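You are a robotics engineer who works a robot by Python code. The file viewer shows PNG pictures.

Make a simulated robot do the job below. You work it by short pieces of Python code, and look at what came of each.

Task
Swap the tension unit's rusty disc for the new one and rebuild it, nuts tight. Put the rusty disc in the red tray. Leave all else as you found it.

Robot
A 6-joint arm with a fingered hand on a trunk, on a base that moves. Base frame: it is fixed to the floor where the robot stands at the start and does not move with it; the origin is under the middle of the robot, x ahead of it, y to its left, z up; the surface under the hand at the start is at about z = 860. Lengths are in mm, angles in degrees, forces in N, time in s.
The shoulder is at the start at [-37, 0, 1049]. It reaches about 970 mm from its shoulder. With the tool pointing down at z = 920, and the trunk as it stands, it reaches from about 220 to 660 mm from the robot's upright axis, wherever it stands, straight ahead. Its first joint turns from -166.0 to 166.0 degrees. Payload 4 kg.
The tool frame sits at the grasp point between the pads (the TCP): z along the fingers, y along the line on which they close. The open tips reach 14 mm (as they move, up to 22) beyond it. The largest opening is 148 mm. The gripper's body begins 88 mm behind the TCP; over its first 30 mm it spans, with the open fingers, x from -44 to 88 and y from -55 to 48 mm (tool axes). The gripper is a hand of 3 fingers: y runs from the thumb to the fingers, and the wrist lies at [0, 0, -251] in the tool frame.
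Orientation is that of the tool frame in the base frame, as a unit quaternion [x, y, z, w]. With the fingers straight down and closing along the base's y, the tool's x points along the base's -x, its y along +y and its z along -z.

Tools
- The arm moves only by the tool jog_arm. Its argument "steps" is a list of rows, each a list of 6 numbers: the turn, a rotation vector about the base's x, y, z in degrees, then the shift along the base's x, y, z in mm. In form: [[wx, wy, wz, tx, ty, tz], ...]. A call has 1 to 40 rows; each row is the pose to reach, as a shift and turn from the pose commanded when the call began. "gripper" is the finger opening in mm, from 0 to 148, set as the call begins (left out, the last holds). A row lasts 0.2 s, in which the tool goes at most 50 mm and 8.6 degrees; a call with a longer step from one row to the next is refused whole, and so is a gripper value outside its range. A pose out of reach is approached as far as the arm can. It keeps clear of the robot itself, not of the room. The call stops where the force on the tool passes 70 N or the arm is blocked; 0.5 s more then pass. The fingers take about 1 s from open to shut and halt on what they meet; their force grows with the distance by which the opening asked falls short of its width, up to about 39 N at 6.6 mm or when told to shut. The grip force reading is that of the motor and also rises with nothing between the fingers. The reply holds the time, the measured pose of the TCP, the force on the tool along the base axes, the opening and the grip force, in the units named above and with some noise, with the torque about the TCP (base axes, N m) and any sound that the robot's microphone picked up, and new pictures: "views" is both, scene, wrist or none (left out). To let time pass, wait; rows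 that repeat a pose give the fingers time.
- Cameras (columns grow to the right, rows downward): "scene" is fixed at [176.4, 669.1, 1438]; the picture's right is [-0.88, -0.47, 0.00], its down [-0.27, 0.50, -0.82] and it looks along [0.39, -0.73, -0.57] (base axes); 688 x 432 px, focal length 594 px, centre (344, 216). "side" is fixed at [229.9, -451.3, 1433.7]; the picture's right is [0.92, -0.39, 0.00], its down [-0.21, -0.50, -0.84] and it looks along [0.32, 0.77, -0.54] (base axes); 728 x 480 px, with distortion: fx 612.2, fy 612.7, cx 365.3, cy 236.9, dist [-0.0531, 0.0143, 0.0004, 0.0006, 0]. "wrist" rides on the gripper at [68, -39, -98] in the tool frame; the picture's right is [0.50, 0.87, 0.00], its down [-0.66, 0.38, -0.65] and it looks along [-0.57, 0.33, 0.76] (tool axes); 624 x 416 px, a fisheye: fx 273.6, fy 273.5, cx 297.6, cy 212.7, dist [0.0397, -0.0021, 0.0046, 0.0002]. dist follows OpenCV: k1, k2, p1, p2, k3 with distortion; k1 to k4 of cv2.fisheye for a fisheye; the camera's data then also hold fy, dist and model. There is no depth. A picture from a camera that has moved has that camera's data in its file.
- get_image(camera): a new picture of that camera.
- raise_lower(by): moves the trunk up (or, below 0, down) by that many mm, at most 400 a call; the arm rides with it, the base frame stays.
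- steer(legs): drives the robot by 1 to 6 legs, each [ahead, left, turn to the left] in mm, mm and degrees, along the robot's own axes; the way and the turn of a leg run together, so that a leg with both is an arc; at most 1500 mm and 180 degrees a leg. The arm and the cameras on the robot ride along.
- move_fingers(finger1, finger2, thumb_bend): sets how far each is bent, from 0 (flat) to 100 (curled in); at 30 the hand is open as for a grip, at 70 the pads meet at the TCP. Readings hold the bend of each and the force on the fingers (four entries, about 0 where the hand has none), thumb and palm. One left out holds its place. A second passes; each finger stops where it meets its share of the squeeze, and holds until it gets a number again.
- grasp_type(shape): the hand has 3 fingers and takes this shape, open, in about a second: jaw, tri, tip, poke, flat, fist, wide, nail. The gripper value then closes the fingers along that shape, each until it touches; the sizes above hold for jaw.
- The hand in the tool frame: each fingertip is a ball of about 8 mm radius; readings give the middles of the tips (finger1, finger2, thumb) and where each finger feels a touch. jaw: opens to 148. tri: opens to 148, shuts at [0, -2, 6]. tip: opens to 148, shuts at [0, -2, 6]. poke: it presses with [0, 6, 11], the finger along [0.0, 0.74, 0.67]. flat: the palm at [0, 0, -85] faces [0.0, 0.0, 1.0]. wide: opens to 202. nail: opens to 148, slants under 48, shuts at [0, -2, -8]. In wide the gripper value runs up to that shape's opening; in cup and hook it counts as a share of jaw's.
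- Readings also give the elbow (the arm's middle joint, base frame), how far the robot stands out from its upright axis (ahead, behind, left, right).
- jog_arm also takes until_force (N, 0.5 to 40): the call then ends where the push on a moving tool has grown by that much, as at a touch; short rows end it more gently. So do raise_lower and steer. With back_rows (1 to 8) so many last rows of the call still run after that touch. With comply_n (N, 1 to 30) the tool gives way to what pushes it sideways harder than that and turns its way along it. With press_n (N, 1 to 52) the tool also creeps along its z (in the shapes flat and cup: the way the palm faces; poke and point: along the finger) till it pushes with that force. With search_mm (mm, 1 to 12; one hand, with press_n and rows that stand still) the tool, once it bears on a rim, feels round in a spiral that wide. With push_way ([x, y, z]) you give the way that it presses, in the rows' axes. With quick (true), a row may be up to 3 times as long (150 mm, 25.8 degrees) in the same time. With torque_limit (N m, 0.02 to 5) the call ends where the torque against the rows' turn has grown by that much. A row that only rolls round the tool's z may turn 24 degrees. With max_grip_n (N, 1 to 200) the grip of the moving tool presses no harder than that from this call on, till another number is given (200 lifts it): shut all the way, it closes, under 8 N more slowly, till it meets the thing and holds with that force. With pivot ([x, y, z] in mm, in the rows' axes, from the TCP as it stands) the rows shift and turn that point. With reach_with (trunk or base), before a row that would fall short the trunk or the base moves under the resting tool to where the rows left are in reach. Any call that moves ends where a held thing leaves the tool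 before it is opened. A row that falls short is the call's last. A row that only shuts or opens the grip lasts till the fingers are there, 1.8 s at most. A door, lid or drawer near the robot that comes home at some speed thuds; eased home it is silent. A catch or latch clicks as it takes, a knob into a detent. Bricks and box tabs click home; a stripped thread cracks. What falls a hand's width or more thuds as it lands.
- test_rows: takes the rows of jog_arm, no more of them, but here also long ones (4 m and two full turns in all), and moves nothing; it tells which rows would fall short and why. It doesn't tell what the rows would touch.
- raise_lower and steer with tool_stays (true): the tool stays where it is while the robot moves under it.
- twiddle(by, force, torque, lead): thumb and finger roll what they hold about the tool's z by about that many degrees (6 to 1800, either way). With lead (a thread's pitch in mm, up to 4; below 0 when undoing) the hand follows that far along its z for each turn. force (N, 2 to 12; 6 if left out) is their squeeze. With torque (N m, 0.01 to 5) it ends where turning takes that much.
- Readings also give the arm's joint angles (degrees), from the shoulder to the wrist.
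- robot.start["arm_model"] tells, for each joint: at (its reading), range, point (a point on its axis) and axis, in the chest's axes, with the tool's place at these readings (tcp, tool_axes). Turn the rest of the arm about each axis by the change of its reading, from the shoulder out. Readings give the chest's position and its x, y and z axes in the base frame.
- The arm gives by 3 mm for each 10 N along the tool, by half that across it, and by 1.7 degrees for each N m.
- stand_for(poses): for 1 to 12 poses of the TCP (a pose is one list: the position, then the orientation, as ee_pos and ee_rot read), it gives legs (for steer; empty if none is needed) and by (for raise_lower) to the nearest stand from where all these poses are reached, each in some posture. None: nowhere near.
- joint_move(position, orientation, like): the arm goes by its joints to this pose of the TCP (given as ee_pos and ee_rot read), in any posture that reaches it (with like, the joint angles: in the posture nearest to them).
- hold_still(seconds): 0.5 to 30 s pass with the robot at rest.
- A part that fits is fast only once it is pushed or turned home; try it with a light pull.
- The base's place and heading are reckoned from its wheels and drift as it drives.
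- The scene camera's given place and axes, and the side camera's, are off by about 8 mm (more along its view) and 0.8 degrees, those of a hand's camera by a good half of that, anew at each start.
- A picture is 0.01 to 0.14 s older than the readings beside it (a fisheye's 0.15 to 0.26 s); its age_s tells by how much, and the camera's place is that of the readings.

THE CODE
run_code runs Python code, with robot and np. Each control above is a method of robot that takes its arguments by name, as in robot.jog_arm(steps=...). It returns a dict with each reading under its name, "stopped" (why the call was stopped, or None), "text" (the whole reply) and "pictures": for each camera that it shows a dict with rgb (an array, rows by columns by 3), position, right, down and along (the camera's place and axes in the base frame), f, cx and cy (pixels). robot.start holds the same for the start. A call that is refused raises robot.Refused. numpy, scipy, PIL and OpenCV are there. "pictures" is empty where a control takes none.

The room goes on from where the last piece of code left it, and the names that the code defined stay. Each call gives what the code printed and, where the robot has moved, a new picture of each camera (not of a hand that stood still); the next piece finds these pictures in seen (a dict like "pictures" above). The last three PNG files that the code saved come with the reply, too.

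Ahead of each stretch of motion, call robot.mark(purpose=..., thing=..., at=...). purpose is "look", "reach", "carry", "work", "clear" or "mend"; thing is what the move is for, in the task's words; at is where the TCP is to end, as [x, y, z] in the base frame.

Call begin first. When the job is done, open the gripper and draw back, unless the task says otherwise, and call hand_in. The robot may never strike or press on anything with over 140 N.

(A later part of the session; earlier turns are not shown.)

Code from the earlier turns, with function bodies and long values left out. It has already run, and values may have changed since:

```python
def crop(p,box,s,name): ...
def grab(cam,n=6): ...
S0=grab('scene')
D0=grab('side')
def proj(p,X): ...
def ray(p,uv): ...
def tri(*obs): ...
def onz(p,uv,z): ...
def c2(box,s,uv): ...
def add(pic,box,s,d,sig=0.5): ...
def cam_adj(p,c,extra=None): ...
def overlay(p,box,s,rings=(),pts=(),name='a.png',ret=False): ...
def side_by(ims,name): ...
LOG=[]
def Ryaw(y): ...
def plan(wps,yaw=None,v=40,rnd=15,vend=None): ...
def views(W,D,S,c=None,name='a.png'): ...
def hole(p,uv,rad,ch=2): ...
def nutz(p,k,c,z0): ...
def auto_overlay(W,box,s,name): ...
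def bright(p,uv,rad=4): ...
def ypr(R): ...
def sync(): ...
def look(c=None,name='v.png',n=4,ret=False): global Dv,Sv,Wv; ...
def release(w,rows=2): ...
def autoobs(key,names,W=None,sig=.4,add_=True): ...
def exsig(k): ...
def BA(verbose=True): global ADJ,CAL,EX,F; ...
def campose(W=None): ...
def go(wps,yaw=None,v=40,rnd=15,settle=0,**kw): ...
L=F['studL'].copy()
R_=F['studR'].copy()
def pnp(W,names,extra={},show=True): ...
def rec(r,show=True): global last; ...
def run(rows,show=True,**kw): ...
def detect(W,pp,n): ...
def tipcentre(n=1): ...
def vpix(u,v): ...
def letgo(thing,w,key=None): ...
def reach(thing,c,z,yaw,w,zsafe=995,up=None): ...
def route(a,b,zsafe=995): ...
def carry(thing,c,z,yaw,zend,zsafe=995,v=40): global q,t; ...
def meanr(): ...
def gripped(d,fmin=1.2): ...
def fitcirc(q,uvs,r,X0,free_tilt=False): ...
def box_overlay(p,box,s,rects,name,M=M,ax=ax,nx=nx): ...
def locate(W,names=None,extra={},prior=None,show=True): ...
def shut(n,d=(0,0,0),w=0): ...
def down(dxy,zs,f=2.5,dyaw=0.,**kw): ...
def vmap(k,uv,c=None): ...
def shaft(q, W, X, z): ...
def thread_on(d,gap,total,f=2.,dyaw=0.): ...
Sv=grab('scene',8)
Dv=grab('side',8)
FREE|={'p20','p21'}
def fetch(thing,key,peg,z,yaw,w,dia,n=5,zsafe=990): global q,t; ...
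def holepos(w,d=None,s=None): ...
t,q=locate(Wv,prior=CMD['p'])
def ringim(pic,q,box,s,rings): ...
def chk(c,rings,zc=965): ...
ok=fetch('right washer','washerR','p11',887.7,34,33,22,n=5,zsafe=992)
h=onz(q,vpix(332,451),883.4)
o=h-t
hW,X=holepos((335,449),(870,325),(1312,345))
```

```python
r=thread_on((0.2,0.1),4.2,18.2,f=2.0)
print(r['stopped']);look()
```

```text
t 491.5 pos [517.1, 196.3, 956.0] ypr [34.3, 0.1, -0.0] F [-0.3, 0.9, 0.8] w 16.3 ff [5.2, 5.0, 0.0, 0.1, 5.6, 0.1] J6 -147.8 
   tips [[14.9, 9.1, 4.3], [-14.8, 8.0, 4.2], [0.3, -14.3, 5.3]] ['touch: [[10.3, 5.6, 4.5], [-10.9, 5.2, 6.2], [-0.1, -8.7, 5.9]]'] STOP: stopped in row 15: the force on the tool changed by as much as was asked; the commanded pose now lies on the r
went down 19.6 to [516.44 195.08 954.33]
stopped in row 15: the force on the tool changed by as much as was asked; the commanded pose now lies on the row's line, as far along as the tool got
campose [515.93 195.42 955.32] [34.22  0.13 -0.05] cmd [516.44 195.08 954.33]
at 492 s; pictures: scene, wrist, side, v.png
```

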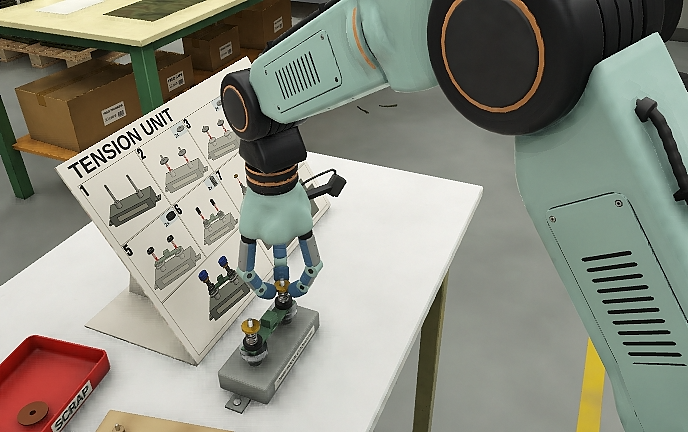

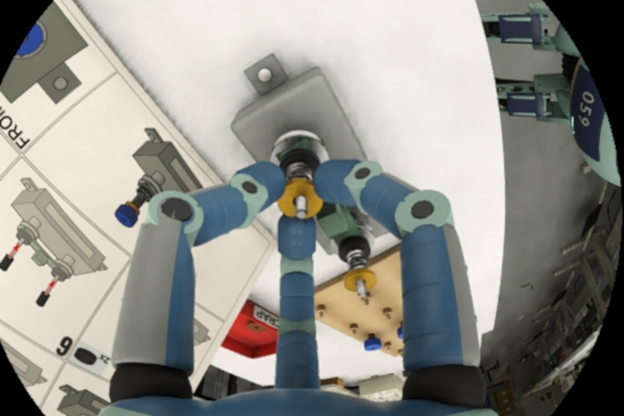

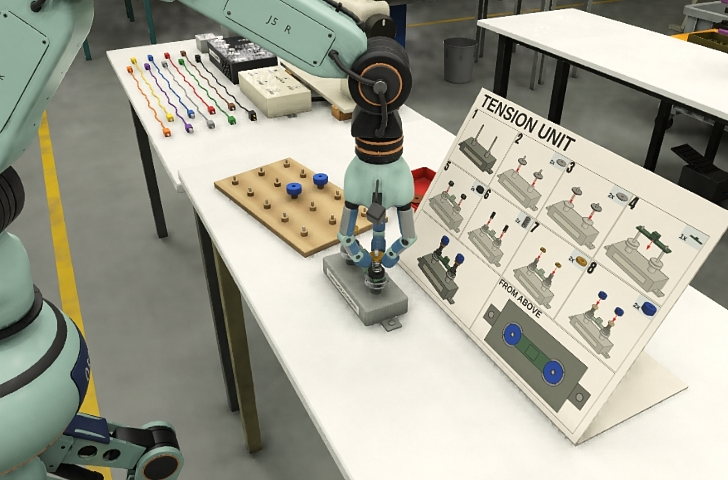

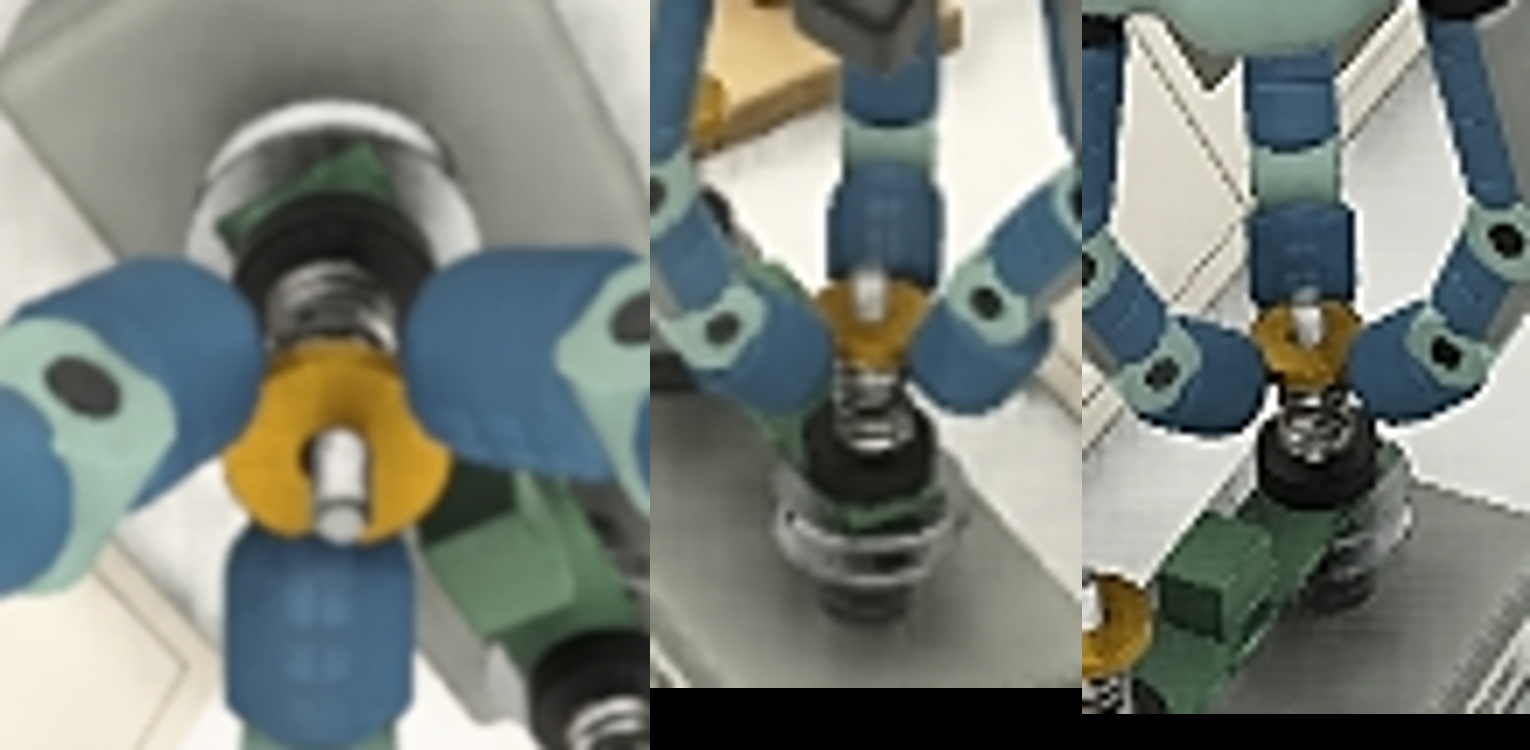

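```python
letgo('right washer',33)
ok=fetch('left nut','nutL','p12',895.4,34,39,28,n=6,zsafe=992);print(ok,t)
```

```text
t 492.7 pos [517.1, 196.3, 955.7] ypr [34.3, 0.1, -0.0] F [-0.6, -0.2, -0.9] w 34.5 ff [0.0, 0.0, 0.0, 0.0, 0.1, 0.0] J6 -147.8 
   tips [[21.1, 12.2, 6.4], [-22.3, 11.7, 5.6], [-0.5, -25.2, 5.9]] ['mean force: [-0.14, -0.05, 0.33]'] 
locate [517.22 195.7  954.95] cmd [516.44 195.08 954.33] corr [ 1.17  0.25 -0.1   0.01 -0.02 -0.  ] {'scrR': 0.1}
t 496.2 pos [497.5, 538.5, 894.1] ypr [34.3, 0.1, -0.0] F [0.3, -0.3, -0.3] w 40.0 ff [0.0, 0.0, 0.0, 0.1, 0.1, 0.0] J6 -103.0 
   tips [[24.1, 13.3, 5.6], [-24.2, 14.2, 6.3], [0.1, -28.2, 6.5]] ['mean force: [0.15, 0.37, -0.41]'] 
campose [496.93 537.19 895.66] [ 3.413e+01  2.000e-02 -1.500e-01] cmd [498.38 538.37 895.4 ]
locate [497.27 537.63 895.1 ] cmd [498.38 538.37 895.4 ] corr [ 0.37  0.46 -0.53 -0.01  0.01  0.  ] {'p02': 0.1, 'p10': 0.2, 'p11': 0.1, 'p13': 0.1, 'p20': 0.1}
error [1.11 0.74 0.3 ]
t 497.6 pos [499.2, 539.0, 895.8] ypr [34.3, 0.1, -0.0] F [0.4, -1.1, -0.4] w 24.9 ff [4.9, 5.2, 0.0, 0.1, 4.7, 0.0] J6 -103.0 
   tips [[17.2, 10.1, 6.8], [-15.6, 8.6, 6.5], [0.0, -19.8, 5.2]] ['mean force: [-0.28, 0.08, 0.31]', 'touch: [[11.5, 6.2, 6.4], [-11.0, 5.2, 5.9], [-0.3, -14.8, 5.3]]'] 
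grip dia ~ 27.0 OK
campose [498.37 539.12 896.86] [ 3.426e+01  2.000e-02 -7.000e-02] cmd [498.16 538.22 895.34]
locate [498.05 537.91 895.06] cmd [498.16 538.22 895.34] corr [-0.36 -1.13 -1.76 -0.03  0.01 -0.04] {'p02': 0.3, 'p10': 0.1, 'p11': 0.2, 'p13': 0.2, 'p20': 0.2}
True [498.04961013 537.91192834 895.06227399]
at 498 s; pictures: scene, wrist, side, v0.png
```

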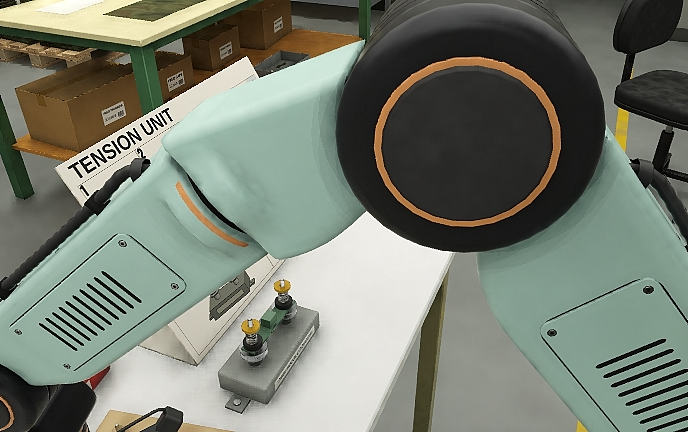

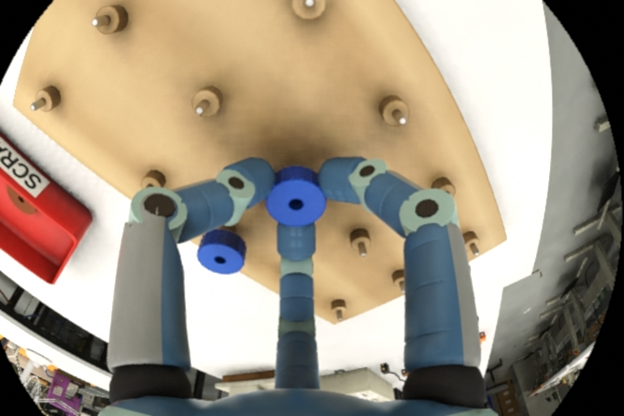

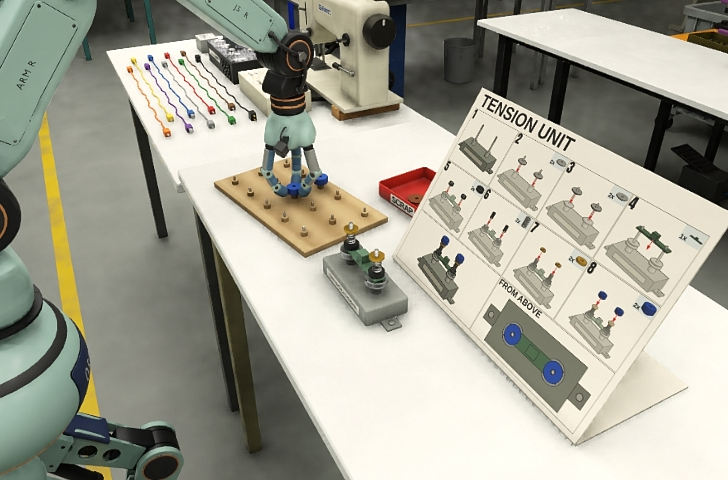

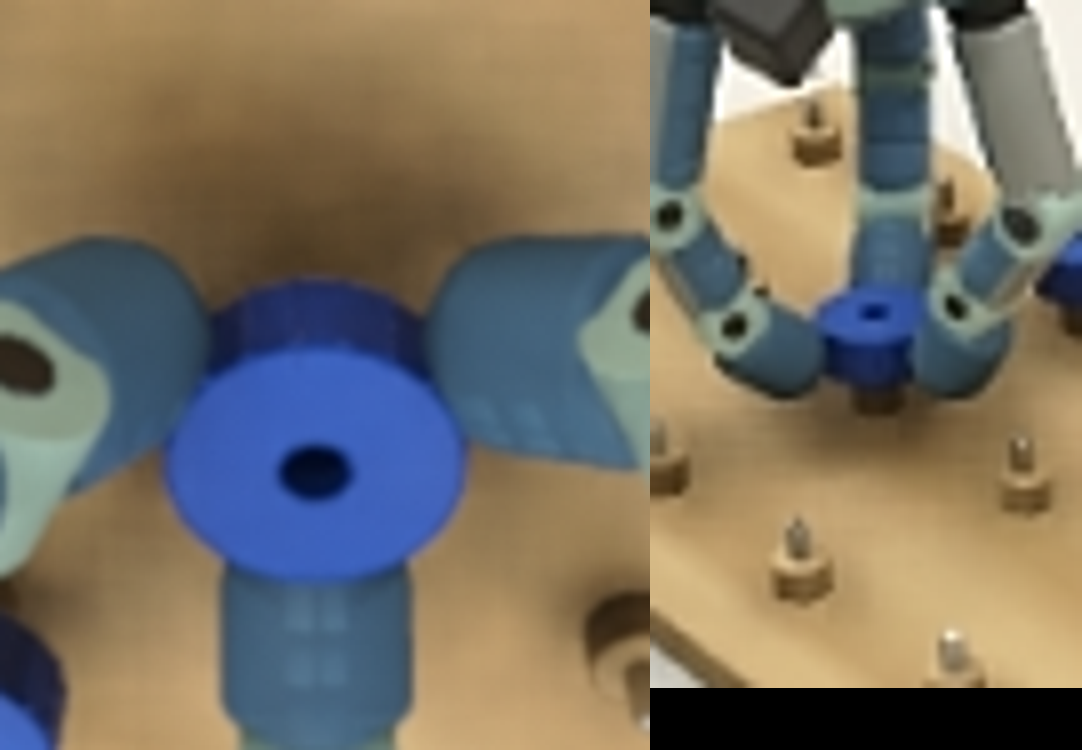

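```python
h=onz(q,vpix(316,472),895.4);o=h-t;HD=o[2];print(h,o)
carry('left nut',L[:2]-o[:2]-[0.4,0.4],980.5,34,970.7,zsafe=1002,v=38)
FREE.add('p12');gripped(28)
```

```text
[498.1 537.  895.4] [ 0.05038987 -0.91192834  0.33772601]
t 500.7 pos [510.2, 276.8, 980.9] ypr [34.3, 0.1, -0.0] F [-1.4, 0.2, -0.2] w 24.9 ff [4.7, 4.9, 0.0, 0.0, 4.7, 0.0] J6 -138.2 
   tips [[17.2, 10.1, 6.8], [-15.6, 8.6, 6.5], [0.0, -19.8, 5.2]] ['mean force: [0.29, 0.37, -0.4]', 'touch: [[12.3, 7.6, 5.7], [-10.7, 5.2, 5.6], [0.5, -15.5, 4.8]]'] 
campose [509.42 277.45 981.34] [34.18  0.05  0.1 ] cmd [509.35 276.62 980.5 ]
locate [510.64 276.06 980.44] cmd [509.35 276.62 980.5 ] corr [ 1.28 -1.32 -0.83 -0.05  0.    0.05] {'p10': 0.5, 'p11': 0.4, 'studR': 0.2}
grip dia ~ 27.0 OK
at 501 s; pictures: scene, wrist, side, v.png
```

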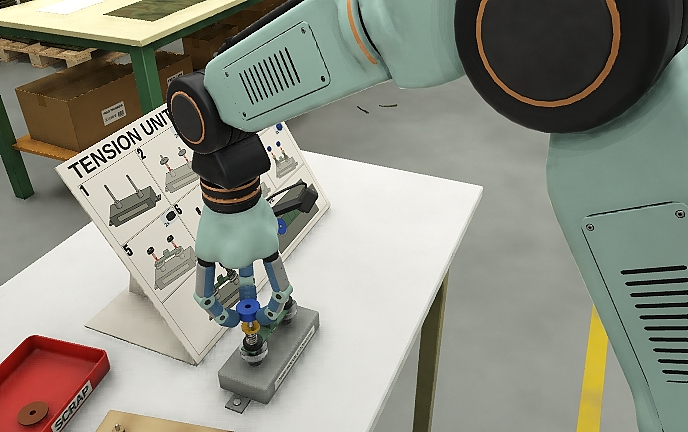

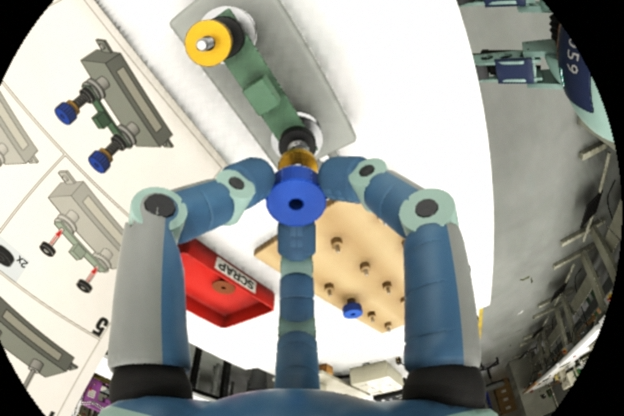

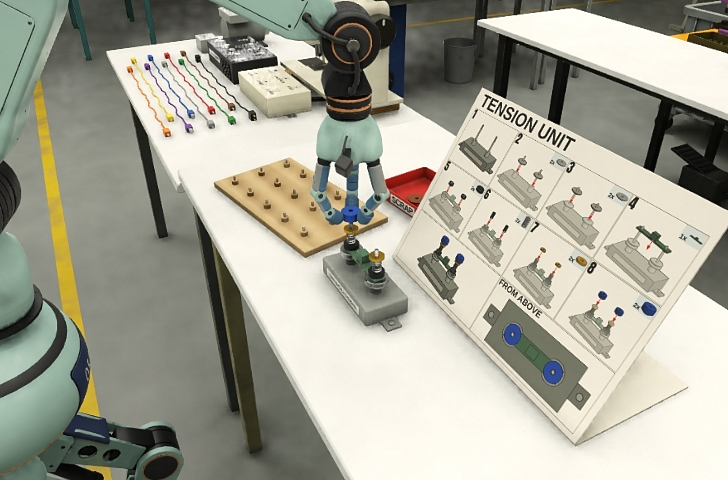

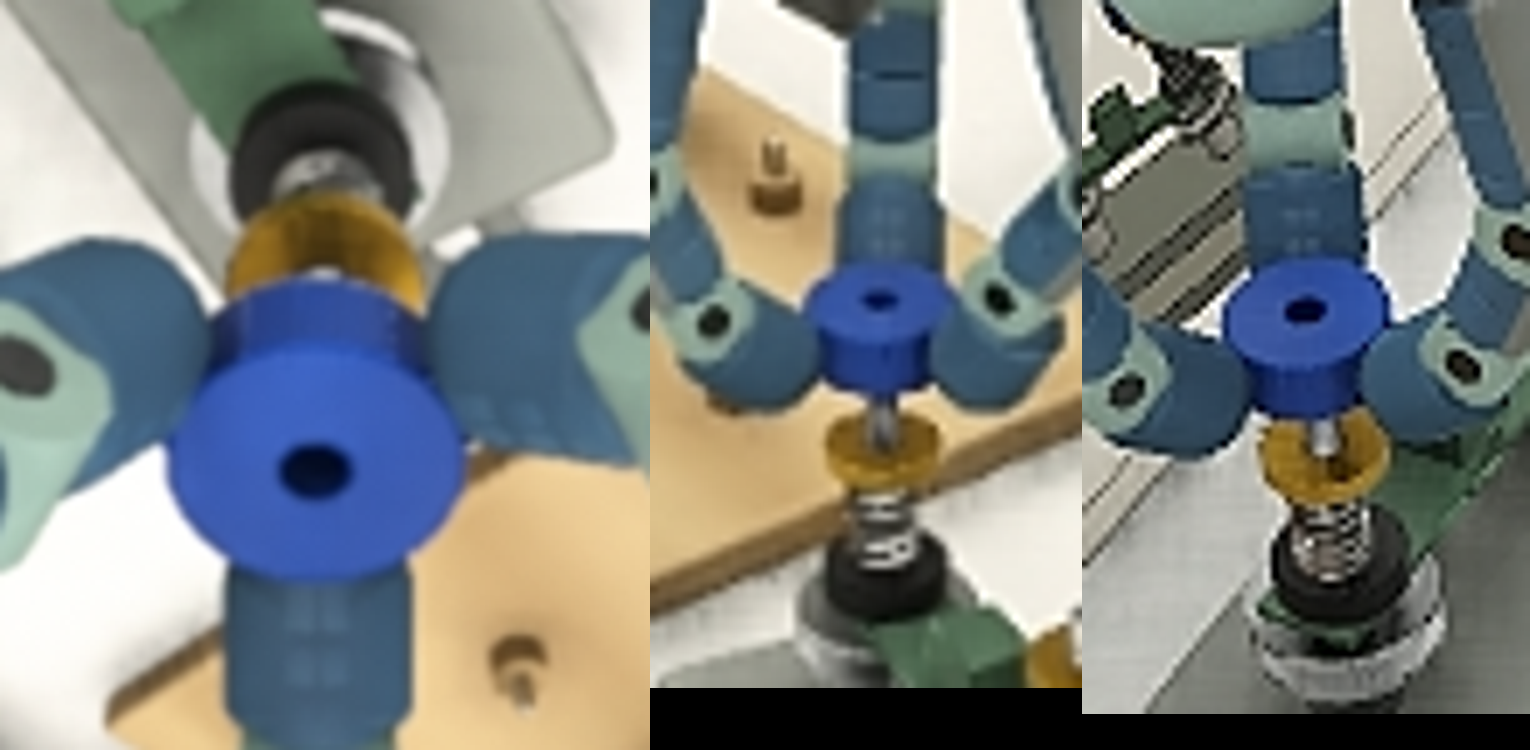

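```python
hW,X=holepos((316,471),(879,300),(1305,310))
print(L[:2]-hW[:2],L[:2]-X[:2])
chk(L,[(924.3,12,'red'),(950.5,11,'red'),(960.5,2.3,'red'),(X[2],14,'yellow'),(X[2],3.5,'yellow'),(X[2]-12,14,'yellow')],960)
print('baseline',nutz(D0,'D',L,966.5),nutz(S0,'S',L,966.5),nutz(D0,'D',R_,966.5),nutz(S0,'S',R_,966.5))
```

```text
wrist [510.7 275.  980.8] tri [510.3 275.9 980.4] [0.8, 0.8, 0.1]
[-0.9020053   1.10413193] [-0.5020053   0.20413193]
baseline (np.float64(966.65), np.float64(0.1)) (np.float64(966.85), np.float64(0.18)) (np.float64(966.3), np.float64(0.03)) (np.float64(966.3), np.float64(0.01))
at 501 s; pictures: o.png
```

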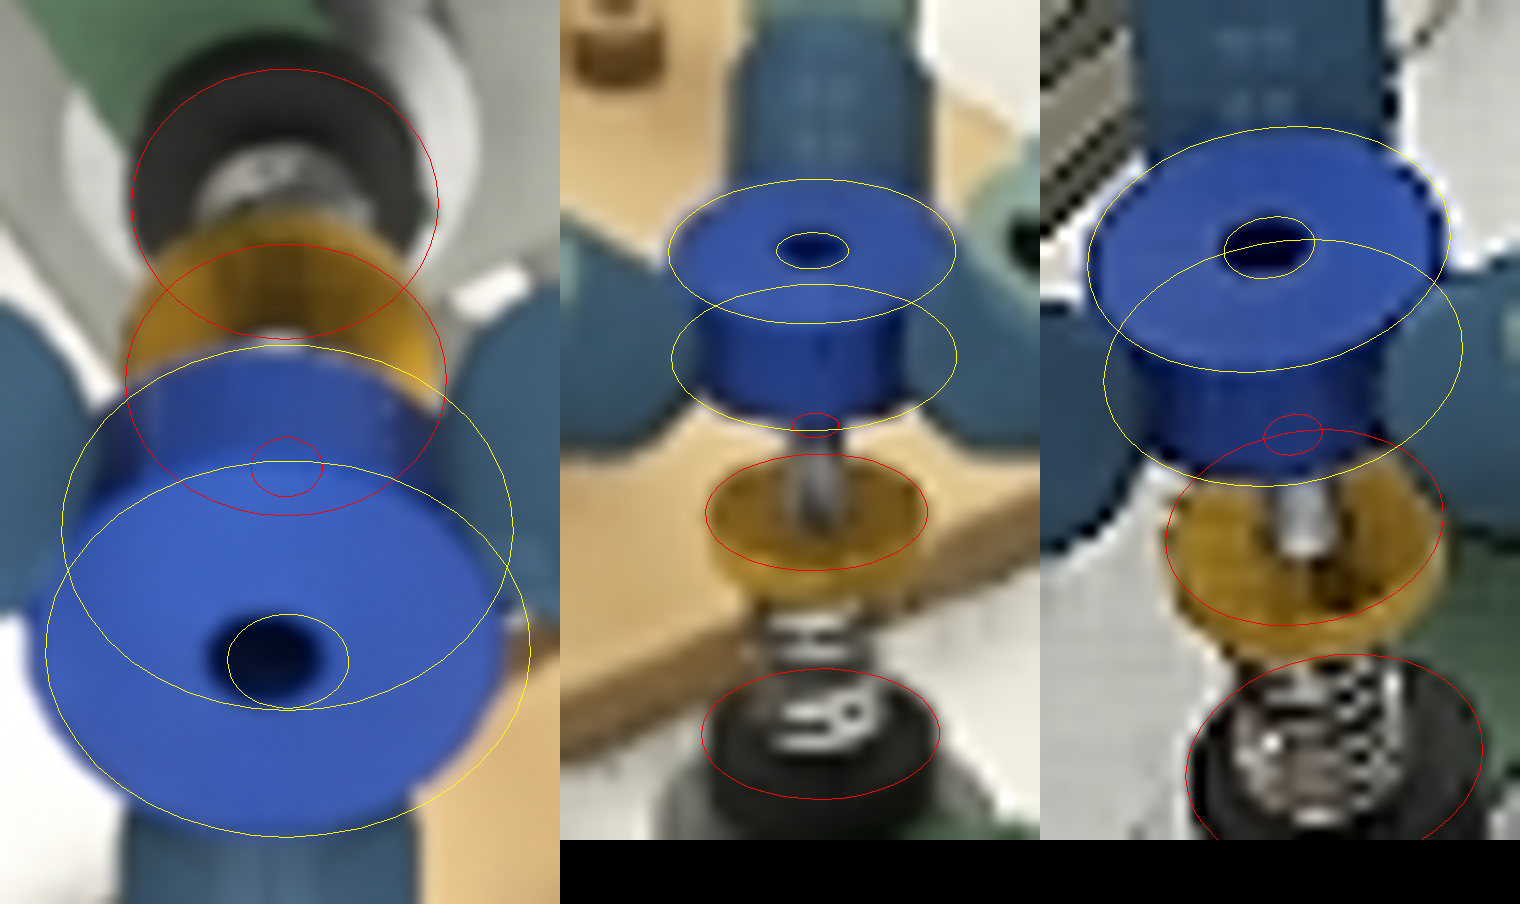

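```python
r=down((-0.4,0.3),[1,2.5,3.5,4.5,5.5,6.5,7.5,8.3,9,9.6,10.2,10.8,11.4,12],f=2.5)
print(r['stopped']);look()
print(nutz(Dv,'D',L,971),nutz(Sv,'S',L,971))
```

```text
t 503.7 pos [509.7, 277.0, 972.7] ypr [34.3, 0.1, -0.0] F [-0.8, -0.3, 0.4] w 25.1 ff [5.1, 4.7, 0.1, 0.0, 4.8, 0.0] J6 -138.2 
   tips [[17.2, 10.1, 6.8], [-15.6, 8.6, 6.5], [0.0, -19.8, 5.2]] ['touch: [[11.8, 7.4, 6.4], [-10.3, 6.3, 5.4], [0.1, -14.6, 5.2]]'] STOP: stopped in row 13: the force on the tool changed by as much as was asked; the commanded pose now lies on the r
went down 10.15 to [510.24 276.36 970.29]
stopped in row 13: the force on the tool changed by as much as was asked; the commanded pose now lies on the row's line, as far along as the tool got
campose [508.49 275.81 971.19] [34.19  0.06 -0.1 ] cmd [510.24 276.36 970.29]
(np.float64(970.8), np.float64(0.05)) (np.float64(970.95), np.float64(0.15))
at 504 s; pictures: scene, wrist, side, v.png
```

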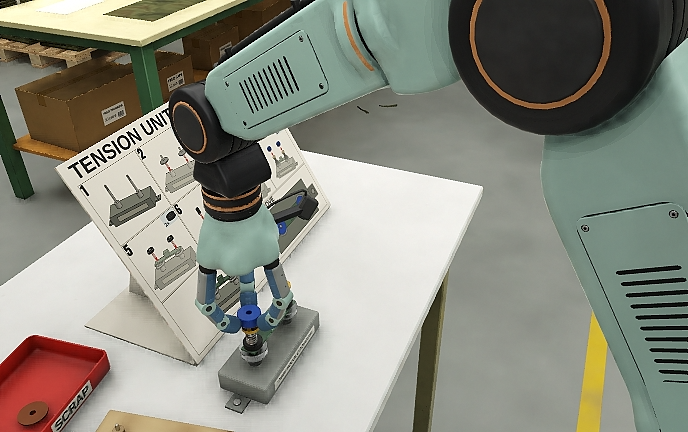

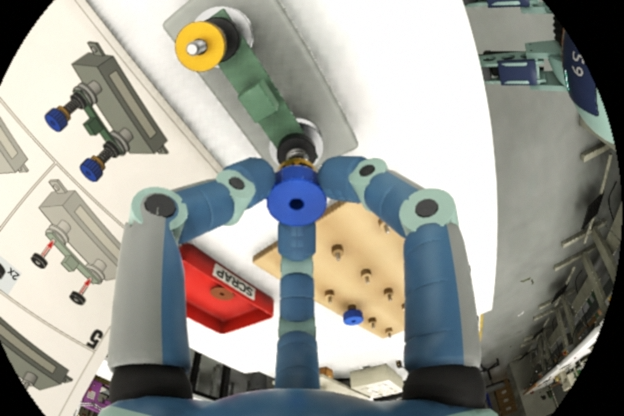

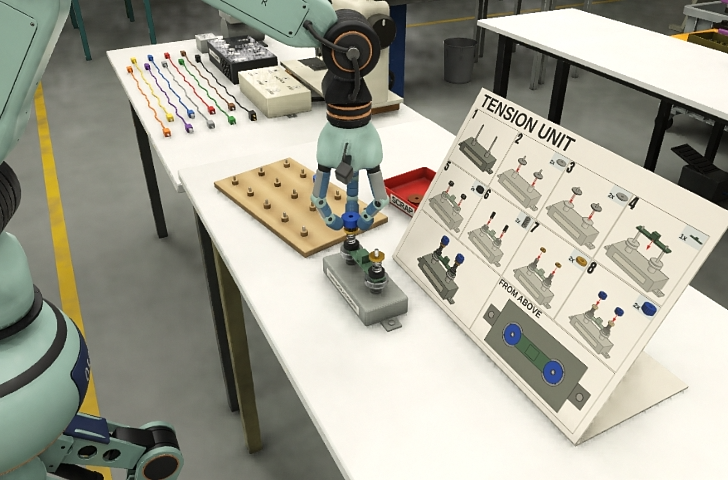

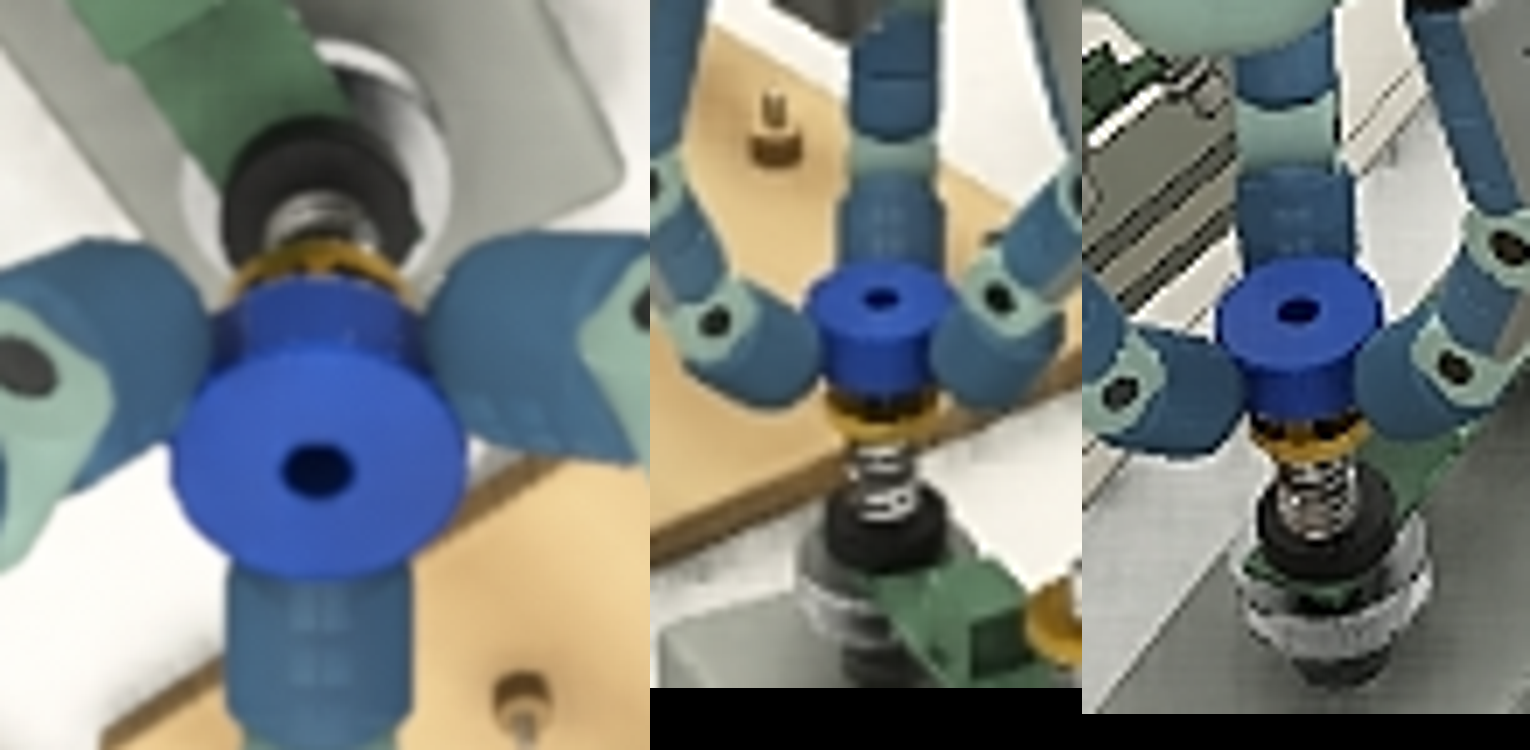

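```python
print(len(LOG)); print(LOG[-1].keys())
for i,l in enumerate(LOG[:22]):
    tx=l.get('text','')
    print(i,{k:l.get(k) for k in l if k in ('t','time','torque','stopped','grip force','opening')})
    if 'roll' in tx or 'stroke' in tx: print('   ',tx[:1200])
print(LOG[-1].get('text'))
```

```text
109
dict_keys(['stopped', 'text', 'time', 'ee_pos', 'ee_rot', 'ft_force', 'torque', 'gripper_width', 'grasp_force', 'shape', 'bend', 'finger forces', 'fingertips', 'touch', 'joint angles', 'elbow', "joints allow a turn about the tool's z of", 'trunk travel left (down, up)', 'robot x, y, heading', 'stands out', 'chest position', 'chest axes', 'stopped in row 13'])
0 {'stopped': None, 'time': 4.8, 'torque': [0.01, -0.04, 0.0]}
1 {'stopped': None, 'time': 7.3, 'torque': [0.0, 0.0, 0.0]}
2 {'stopped': None, 'time': 8.3, 'torque': [0.0, 0.01, 0.0]}
3 {'stopped': None, 'time': 9.6, 'torque': [-0.01, 0.02, 0.0]}
4 {'stopped': None, 'time': 52.0, 'torque': [0.0, -0.01, -0.02]}
    time: 52.0
ee_pos: [510.0, 275.8, 969.2]
ee_rot: [0.463, 0.886, 0.004, -0.002]
ft_force: [-0.3, 1.5, -1.0]
mean force: [-0.05, 0.12, 0.11]
torque: [0.0, -0.01, -0.02]
gripper_width: 33.3
grasp_force: 0.0
shape: tip
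bend: [62.0, 61.0, 61.0]
finger forces: [0.0, 0.0, 0.0, 0.0, 0.0, 0.1]
fingertips: [[20.6, 11.7, 6.7], [-21.0, 11.6, 6.0], [0.8, -23.1, 5.7]]
joint angles: [13.4, 15.9, 0.0, 95.8, 3.4, 58.5, -49.8]
elbow: [205.7, 351.2, 1368.3]
trunk travel left (down, up): [-200.0, 117.0]
robot x, y, heading: [47.3, 382.1, 0.1]
stands out: [526.0, 309.0, 355.0, 260.0]
chest position: [-21.1, 382.8, 1055.0]
chest axes: [[0.9839, 0.0015, -0.1789], [-0.0015, 1.0, 0.0], [0.1789, 0.0003, 0.9839]]
fingers rolled: -360.0
strokes: 6
5 {'stopped': None, 'time': 124.7, 'torque': [-0.01, 0.03, 0.01]}
    time: 124.7
ee_pos: [508.8, 275.4, 970.8]
ee_rot: [-0.382, 0.924, 0.007, -0.004]
ft_force: [-0.7, -0.4, -0.9]
mean force: [-0.03, 0.14, -0.12]
torque: [-0.01, 0.03, 0.01]
gripper_width: 34.6
grasp_force: 0.1
shape: tip
bend: [61.0, 60.0, 61.0]
finger forces: [0.0, 0.0, 0.1, 0.0, 0.0, 0.0]
fingertips: [[22.4, 12.9, 6.0], [-22.1, 12.9, 6.2], [-0.5, -25.8, 5.7]]
joint angles: [13.5, 16.2, 0.0, 94.7, 3.3, 60.0, -149.8]
elbow: [209.6, 350.0, 1366.3]
trunk travel left (down, up): [-200.0, 117.0]
robot x, y, heading: [47.3, 382.1, 0.1]
stands out: [518.0, 309.0, 355.0, 260.0]
chest position: [-21.1, 382.8, 1055.0]
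chest axes: [[0.9839, 0.0015, -0.1789], [-0.0015, 1.0, 0.0], [0.1789, 0.0003, 0.9839]]
fingers rolled: -1000.0
strokes: 7
6 {'stopped': 'it has come off its thread and is still held', 'time': 141.8, 'torque': [0.04, 0.0, 0.0]}
    time: 141.8
ee_pos: [510.9, 275.2, 976.5]
ee_rot: [-0.382, 0.924, 0.009, -0.005]
ft_force: [0.2, 0.0, -0.4]
torque: [0.04, 0.0, 0.0]
gripper_width: 24.4
grasp_force: 3.8
shape: tip
bend: [64.0, 64.0, 63.0]
finger forces: [3.4, 4.4, 0.0, 0.0, 4.2, 0.0]
fingertips: [[16.7, 10.6, 5.7], [-17.4, 9.8, 6.0], [-0.8, -19.6, 5.6]]
touch: [[11.9, 5.9, 6.4], [-10.8, 7.1, 6.7], [-1.0, -14.6, 6.1]]
joint angles: [13.4, 16.0, 0.0, 94.3, 3.2, 60.8, -149.7]
elbow: [204.1, 352.4, 1368.9]
trunk travel left (down, up): [-200.0, 117.0]
robot x, y, heading: [47.3, 382.1, 0.1]
stands out: [518.0, 309.0, 355.0, 260.0]
chest position: [-21.1, 382.8, 1055.0]
chest axes: [[0.9839, 0.0015, -0.1789], [-0.0015, 1.0, 0.0], [0.1789, 0.0003, 0.9839]]
fingers rolled: -180.0
strokes: 2
stopped: it has come off its thread and is still held
7 {'stopped': None, 'time': 144.6, 'torque': [-0.01, -0.05, 0.03]}
8 {'stopped': "stopped in row 9: the force on the tool changed by as much as was asked; the commanded pose now lies on the row's line, as far along as the tool got", 'time': 147.0, 'torque': [0.01, 0.01, 0.01]}
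9 {'stopped': None, 'time': 148.1, 'torque': [-0.01, 0.0, -0.03]}
10 {'stopped': None, 'time': 151.9, 'torque': [0.02, 0.0, -0.01]}
11 {'stopped': None, 'time': 152.4, 'torque': [0.01, -0.04, 0.02]}
12 {'stopped': None, 'time': 153.1, 'torque': [0.01, 0.01, 0.01]}
13 {'stopped': None, 'time': 226.2, 'torque': [0.03, -0.01, 0.0]}
    time: 226.2
ee_pos: [516.1, 196.5, 969.5]
ee_rot: [-0.294, 0.956, 0.007, -0.003]
ft_force: [-0.6, -0.3, 0.9]
mean force: [-0.18, -0.2, -0.37]
torque: [0.03, -0.01, 0.0]
gripper_width: 32.6
grasp_force: 0.2
shape: tip
bend: [61.0, 61.0, 61.0]
finger forces: [0.0, 0.1, 0.0, 0.0, 0.0, 0.0]
fingertips: [[20.9, 11.5, 6.4], [-20.9, 11.8, 6.2], [-0.3, -24.8, 5.9]]
joint angles: [22.1, 20.8, 0.0, 88.3, 4.8, 62.3, -148.1]
elbow: [223.8, 321.1, 1351.0]
trunk travel left (down, up): [-200.0, 117.0]
robot x, y, heading: [47.3, 382.1, 0.1]
stands out: [526.0, 309.0, 355.0, 289.0]
chest position: [-21.1, 382.8, 1055.0]
chest axes: [[0.9839, 0.0015, -0.1789], [-0.0015, 1.0, 0.0], [0.1789, 0.0003, 0.9839]]
fingers rolled: -990.0
strokes: 7
14 {'stopped': 'it has come off its thread and is still held', 'time': 268.5, 'torque': [-0.04, 0.04, 0.02]}
    time: 268.5
ee_pos: [515.2, 195.2, 974.3]
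ee_rot: [-0.296, 0.955, 0.008, -0.006]
ft_force: [-0.7, 0.2, -0.4]
torque: [-0.04, 0.04, 0.02]
gripper_width: 24.7
grasp_force: 3.9
shape: tip
bend: [64.0, 64.0, 63.0]
finger forces: [3.7, 4.3, 0.1, 0.1, 3.8, 0.0]
fingertips: [[17.0, 10.1, 6.4], [-16.5, 10.2, 5.9], [0.4, -19.8, 4.6]]
touch: [[11.5, 5.8, 6.6], [-10.7, 7.1, 6.0], [0.4, -14.4, 4.6]]
joint angles: [22.0, 20.5, 0.0, 87.8, 4.4, 63.3, -148.0]
elbow: [220.9, 322.6, 1351.3]
trunk travel left (down, up): [-200.0, 117.0]
robot x, y, heading: [47.3, 382.1, 0.1]
stands out: [527.0, 309.0, 355.0, 288.0]
chest position: [-21.1, 382.8, 1055.0]
chest axes: [[0.9839, 0.0015, -0.1789], [-0.0015, 1.0, 0.0], [0.1789, 0.0003, 0.9839]]
fingers rolled: -540.0
strokes: 4
stopped: it has come off its thread and is still held
15 {'stopped': None, 'time': 272.4, 'torque': [0.02, -0.03, 0.0]}
16 {'stopped': "stopped in row 12: the force on the tool changed by as much as was asked; the commanded pose now lies on the row's line, as far along as the tool got", 'time': 275.2, 'torque': [-0.01, 0.03, 0.02]}
17 {'stopped': None, 'time': 276.4, 'torque': [0.0, -0.02, 0.01]}
18 {'stopped': None, 'time': 279.7, 'torque': [-0.01, -0.02, 0.02]}
19 {'stopped': None, 'time': 281.3, 'torque': [0.04, 0.01, 0.02]}
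20 {'stopped': None, 'time': 283.8, 'torque': [0.01, 0.01, 0.01]}
21 {'stopped': "stopped in row 11: the force on the tool changed by as much as was asked; the commanded pose now lies on the row's line, as far along as the tool got", 'time': 286.7, 'torque': [-0.01, 0.04, -0.02]}
time: 503.7
ee_pos: [509.7, 277.0, 972.7]
ee_rot: [-0.295, 0.956, 0.0, -0.001]
ft_force: [-0.8, -0.3, 0.4]
torque: [0.0, 0.05, -0.01]
gripper_width: 25.1
grasp_force: 6.1
shape: tip
bend: [64.0, 65.0, 63.0]
finger forces: [5.1, 4.7, 0.1, 0.0, 4.8, 0.0]
fingertips: [[17.2, 10.1, 6.8], [-15.6, 8.6, 6.5], [0.0, -19.8, 5.2]]
touch: [[11.8, 7.4, 6.4], [-10.3, 6.3, 5.4], [0.1, -14.6, 5.2]]
joint angles: [13.0, 15.6, 0.0, 95.6, 2.6, 58.8, -138.2]
elbow: [202.6, 351.1, 1371.7]
joints allow a turn about the tool's z of: [310.0, -30.0]
trunk travel left (down, up): [-200.0, 117.0]
robot x, y, heading: [47.3, 382.1, 0.1]
stands out: [515.0, 309.0, 355.0, 260.0]
chest position: [-21.2, 382.8, 1055.0]
chest axes: [[0.9839, 0.0015, -0.1788], [-0.0015, 1.0, 0.0], [0.1788, 0.0002, 0.9839]]
stopped in row 13: the force on the tool changed by as much as was asked; the commanded pose now lies on the row's line, as far along as the tool got
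at 504 s; pictures: none, as the robot has not moved
```

```python
robot.mark(purpose="work",thing="left nut",at=[float(L[0]),float(L[1]),966.5])
r=robot.twiddle(by=1000,force=6,torque=0.15,lead=1.0);rec(r,True);print(r['text'][-400:])
sync();look()
print(nutz(Dv,'D',L,968.5),nutz(Sv,'S',L,968.5))
```

```text
t 554.1 pos [510.2, 275.8, 967.9] ypr [113.6, 0.1, 0.3] F [-1.2, -0.3, -0.3] w 34.9 ff [0.0, 0.0, 0.0, 0.1, 0.0, 0.0] J6 141.7 
   tips [[21.2, 12.8, 5.6], [-21.4, 12.8, 5.0], [0.0, -24.7, 5.8]] ['mean force: [-0.21, -0.02, 0.29]', 'fingers rolled: 1000.0', 'strokes: 6'] 
8, 5.0], [0.0, -24.7, 5.8]]
joint angles: [13.3, 15.9, 0.0, 95.9, 3.1, 58.2, 141.7]
elbow: [204.7, 349.6, 1370.1]
trunk travel left (down, up): [-200.0, 117.0]
robot x, y, heading: [47.3, 382.1, 0.1]
stands out: [552.0, 309.0, 355.0, 260.0]
chest position: [-21.1, 382.8, 1055.0]
chest axes: [[0.9839, 0.0015, -0.1789], [-0.0015, 1.0, 0.0], [0.1789, 0.0003, 0.9839]]
fingers rolled: 1000.0
strokes: 6
campose [507.84 275.38 968.09] [ 1.1359e+02 -6.0000e-02  3.7000e-01] cmd [507.84 275.38 968.09]
(np.float64(967.75), np.float64(0.22)) (np.float64(968.1), np.float64(0.03))
at 554 s; pictures: scene, wrist, side, v.png
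```

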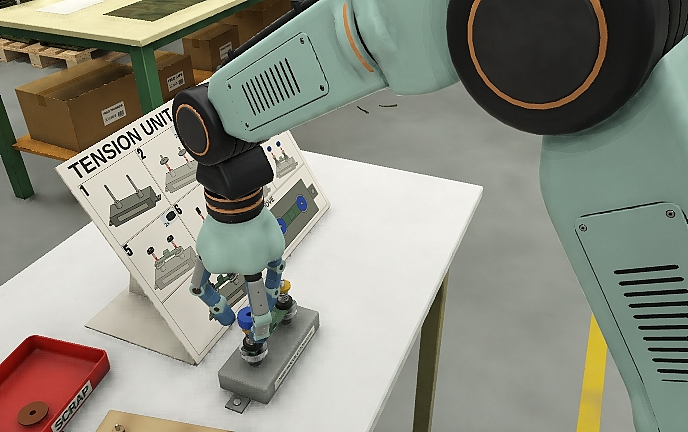

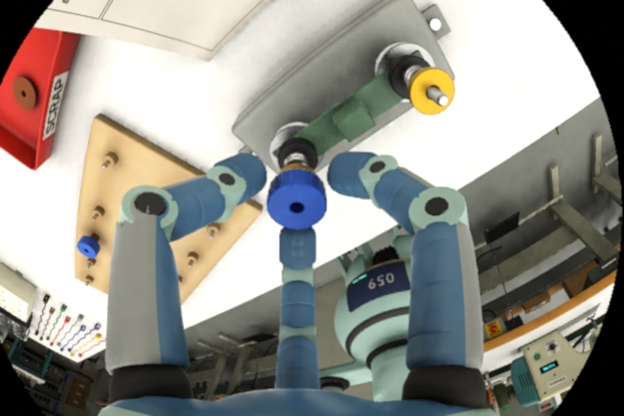

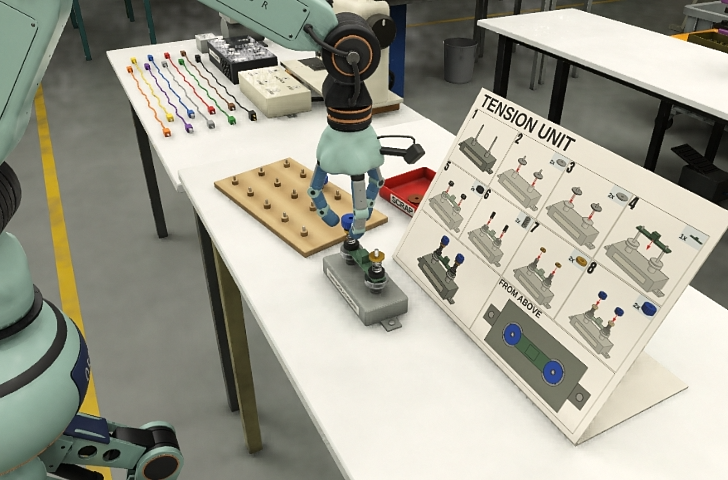

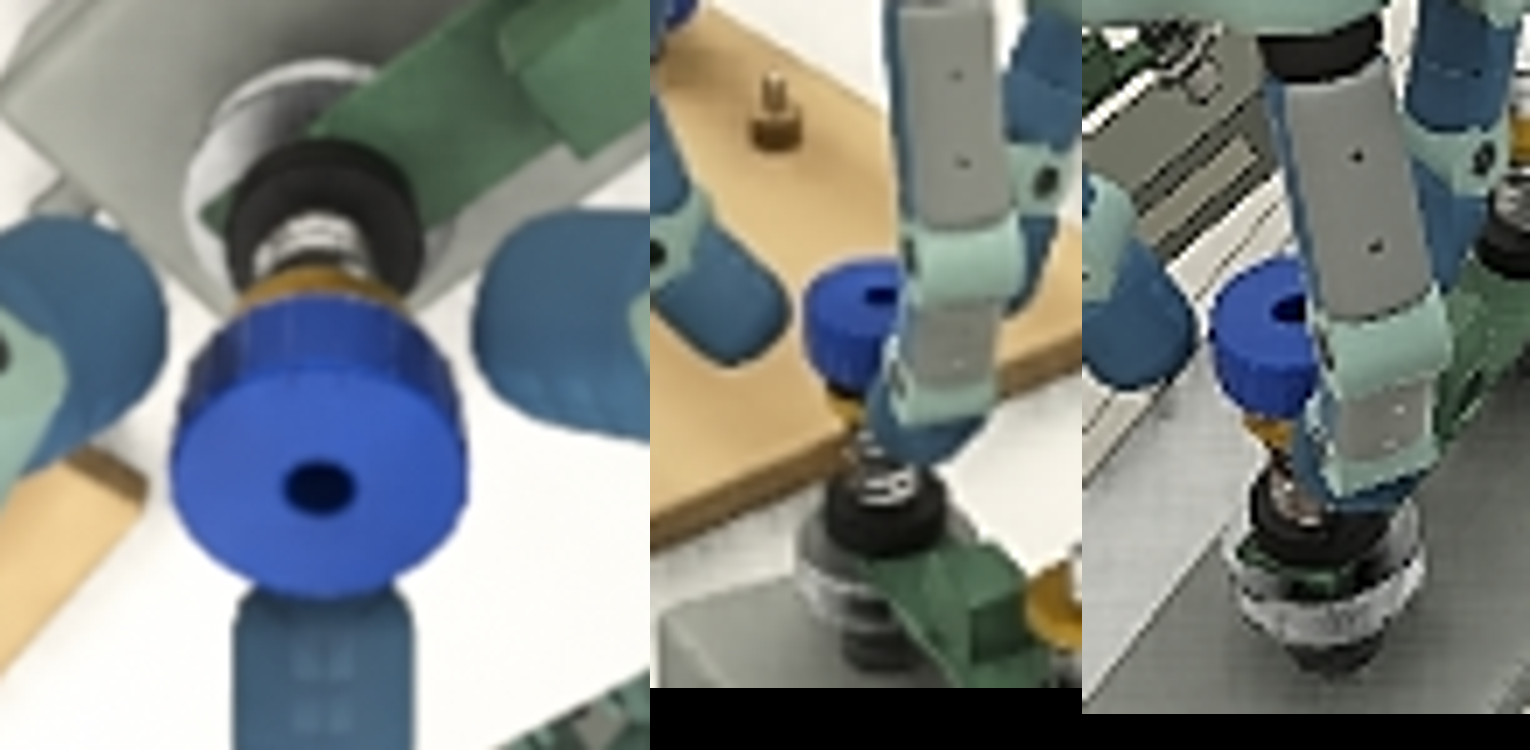

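```python
r=robot.twiddle(by=900,force=6,torque=0.15,lead=1.0);rec(r,True);print(r['text'][-400:], r['torque'])
sync();look()
print(nutz(Dv,'D',L,966.7),nutz(Sv,'S',L,966.7))
```

```text
t 608.3 pos [508.5, 276.6, 965.4] ypr [-134.8, 0.0, 0.6] F [0.0, 0.4, 0.2] w 33.7 ff [0.0, 0.0, 0.1, 0.1, 0.0, 0.0] J6 30.0 
   tips [[22.6, 11.9, 5.8], [-21.9, 12.8, 5.7], [-0.3, -25.8, 7.2]] ['mean force: [-0.12, 0.06, 0.06]', 'fingers rolled: 603.0', 'strokes: 6'] STOP: the twist at the wrist rose to the torque asked for
 96.1, 3.4, 58.1, 30.0]
elbow: [206.0, 351.5, 1369.2]
trunk travel left (down, up): [-200.0, 117.0]
robot x, y, heading: [47.3, 382.1, 0.1]
stands out: [528.0, 309.0, 355.0, 260.0]
chest position: [-21.1, 382.8, 1055.0]
chest axes: [[0.9839, 0.0015, -0.1789], [-0.0015, 1.0, 0.0], [0.1789, 0.0003, 0.9839]]
fingers rolled: 603.0
strokes: 6
stopped: the twist at the wrist rose to the torque asked for [-0.01, 0.04, -0.01]
campose [507.77 276.6  965.45] [-134.95    0.16    0.57] cmd [507.77 276.6  965.45]
(np.float64(961.0), np.float64(1.24)) (np.float64(962.0), np.float64(1.25))
at 608 s; pictures: scene, wrist, side, v.png
```

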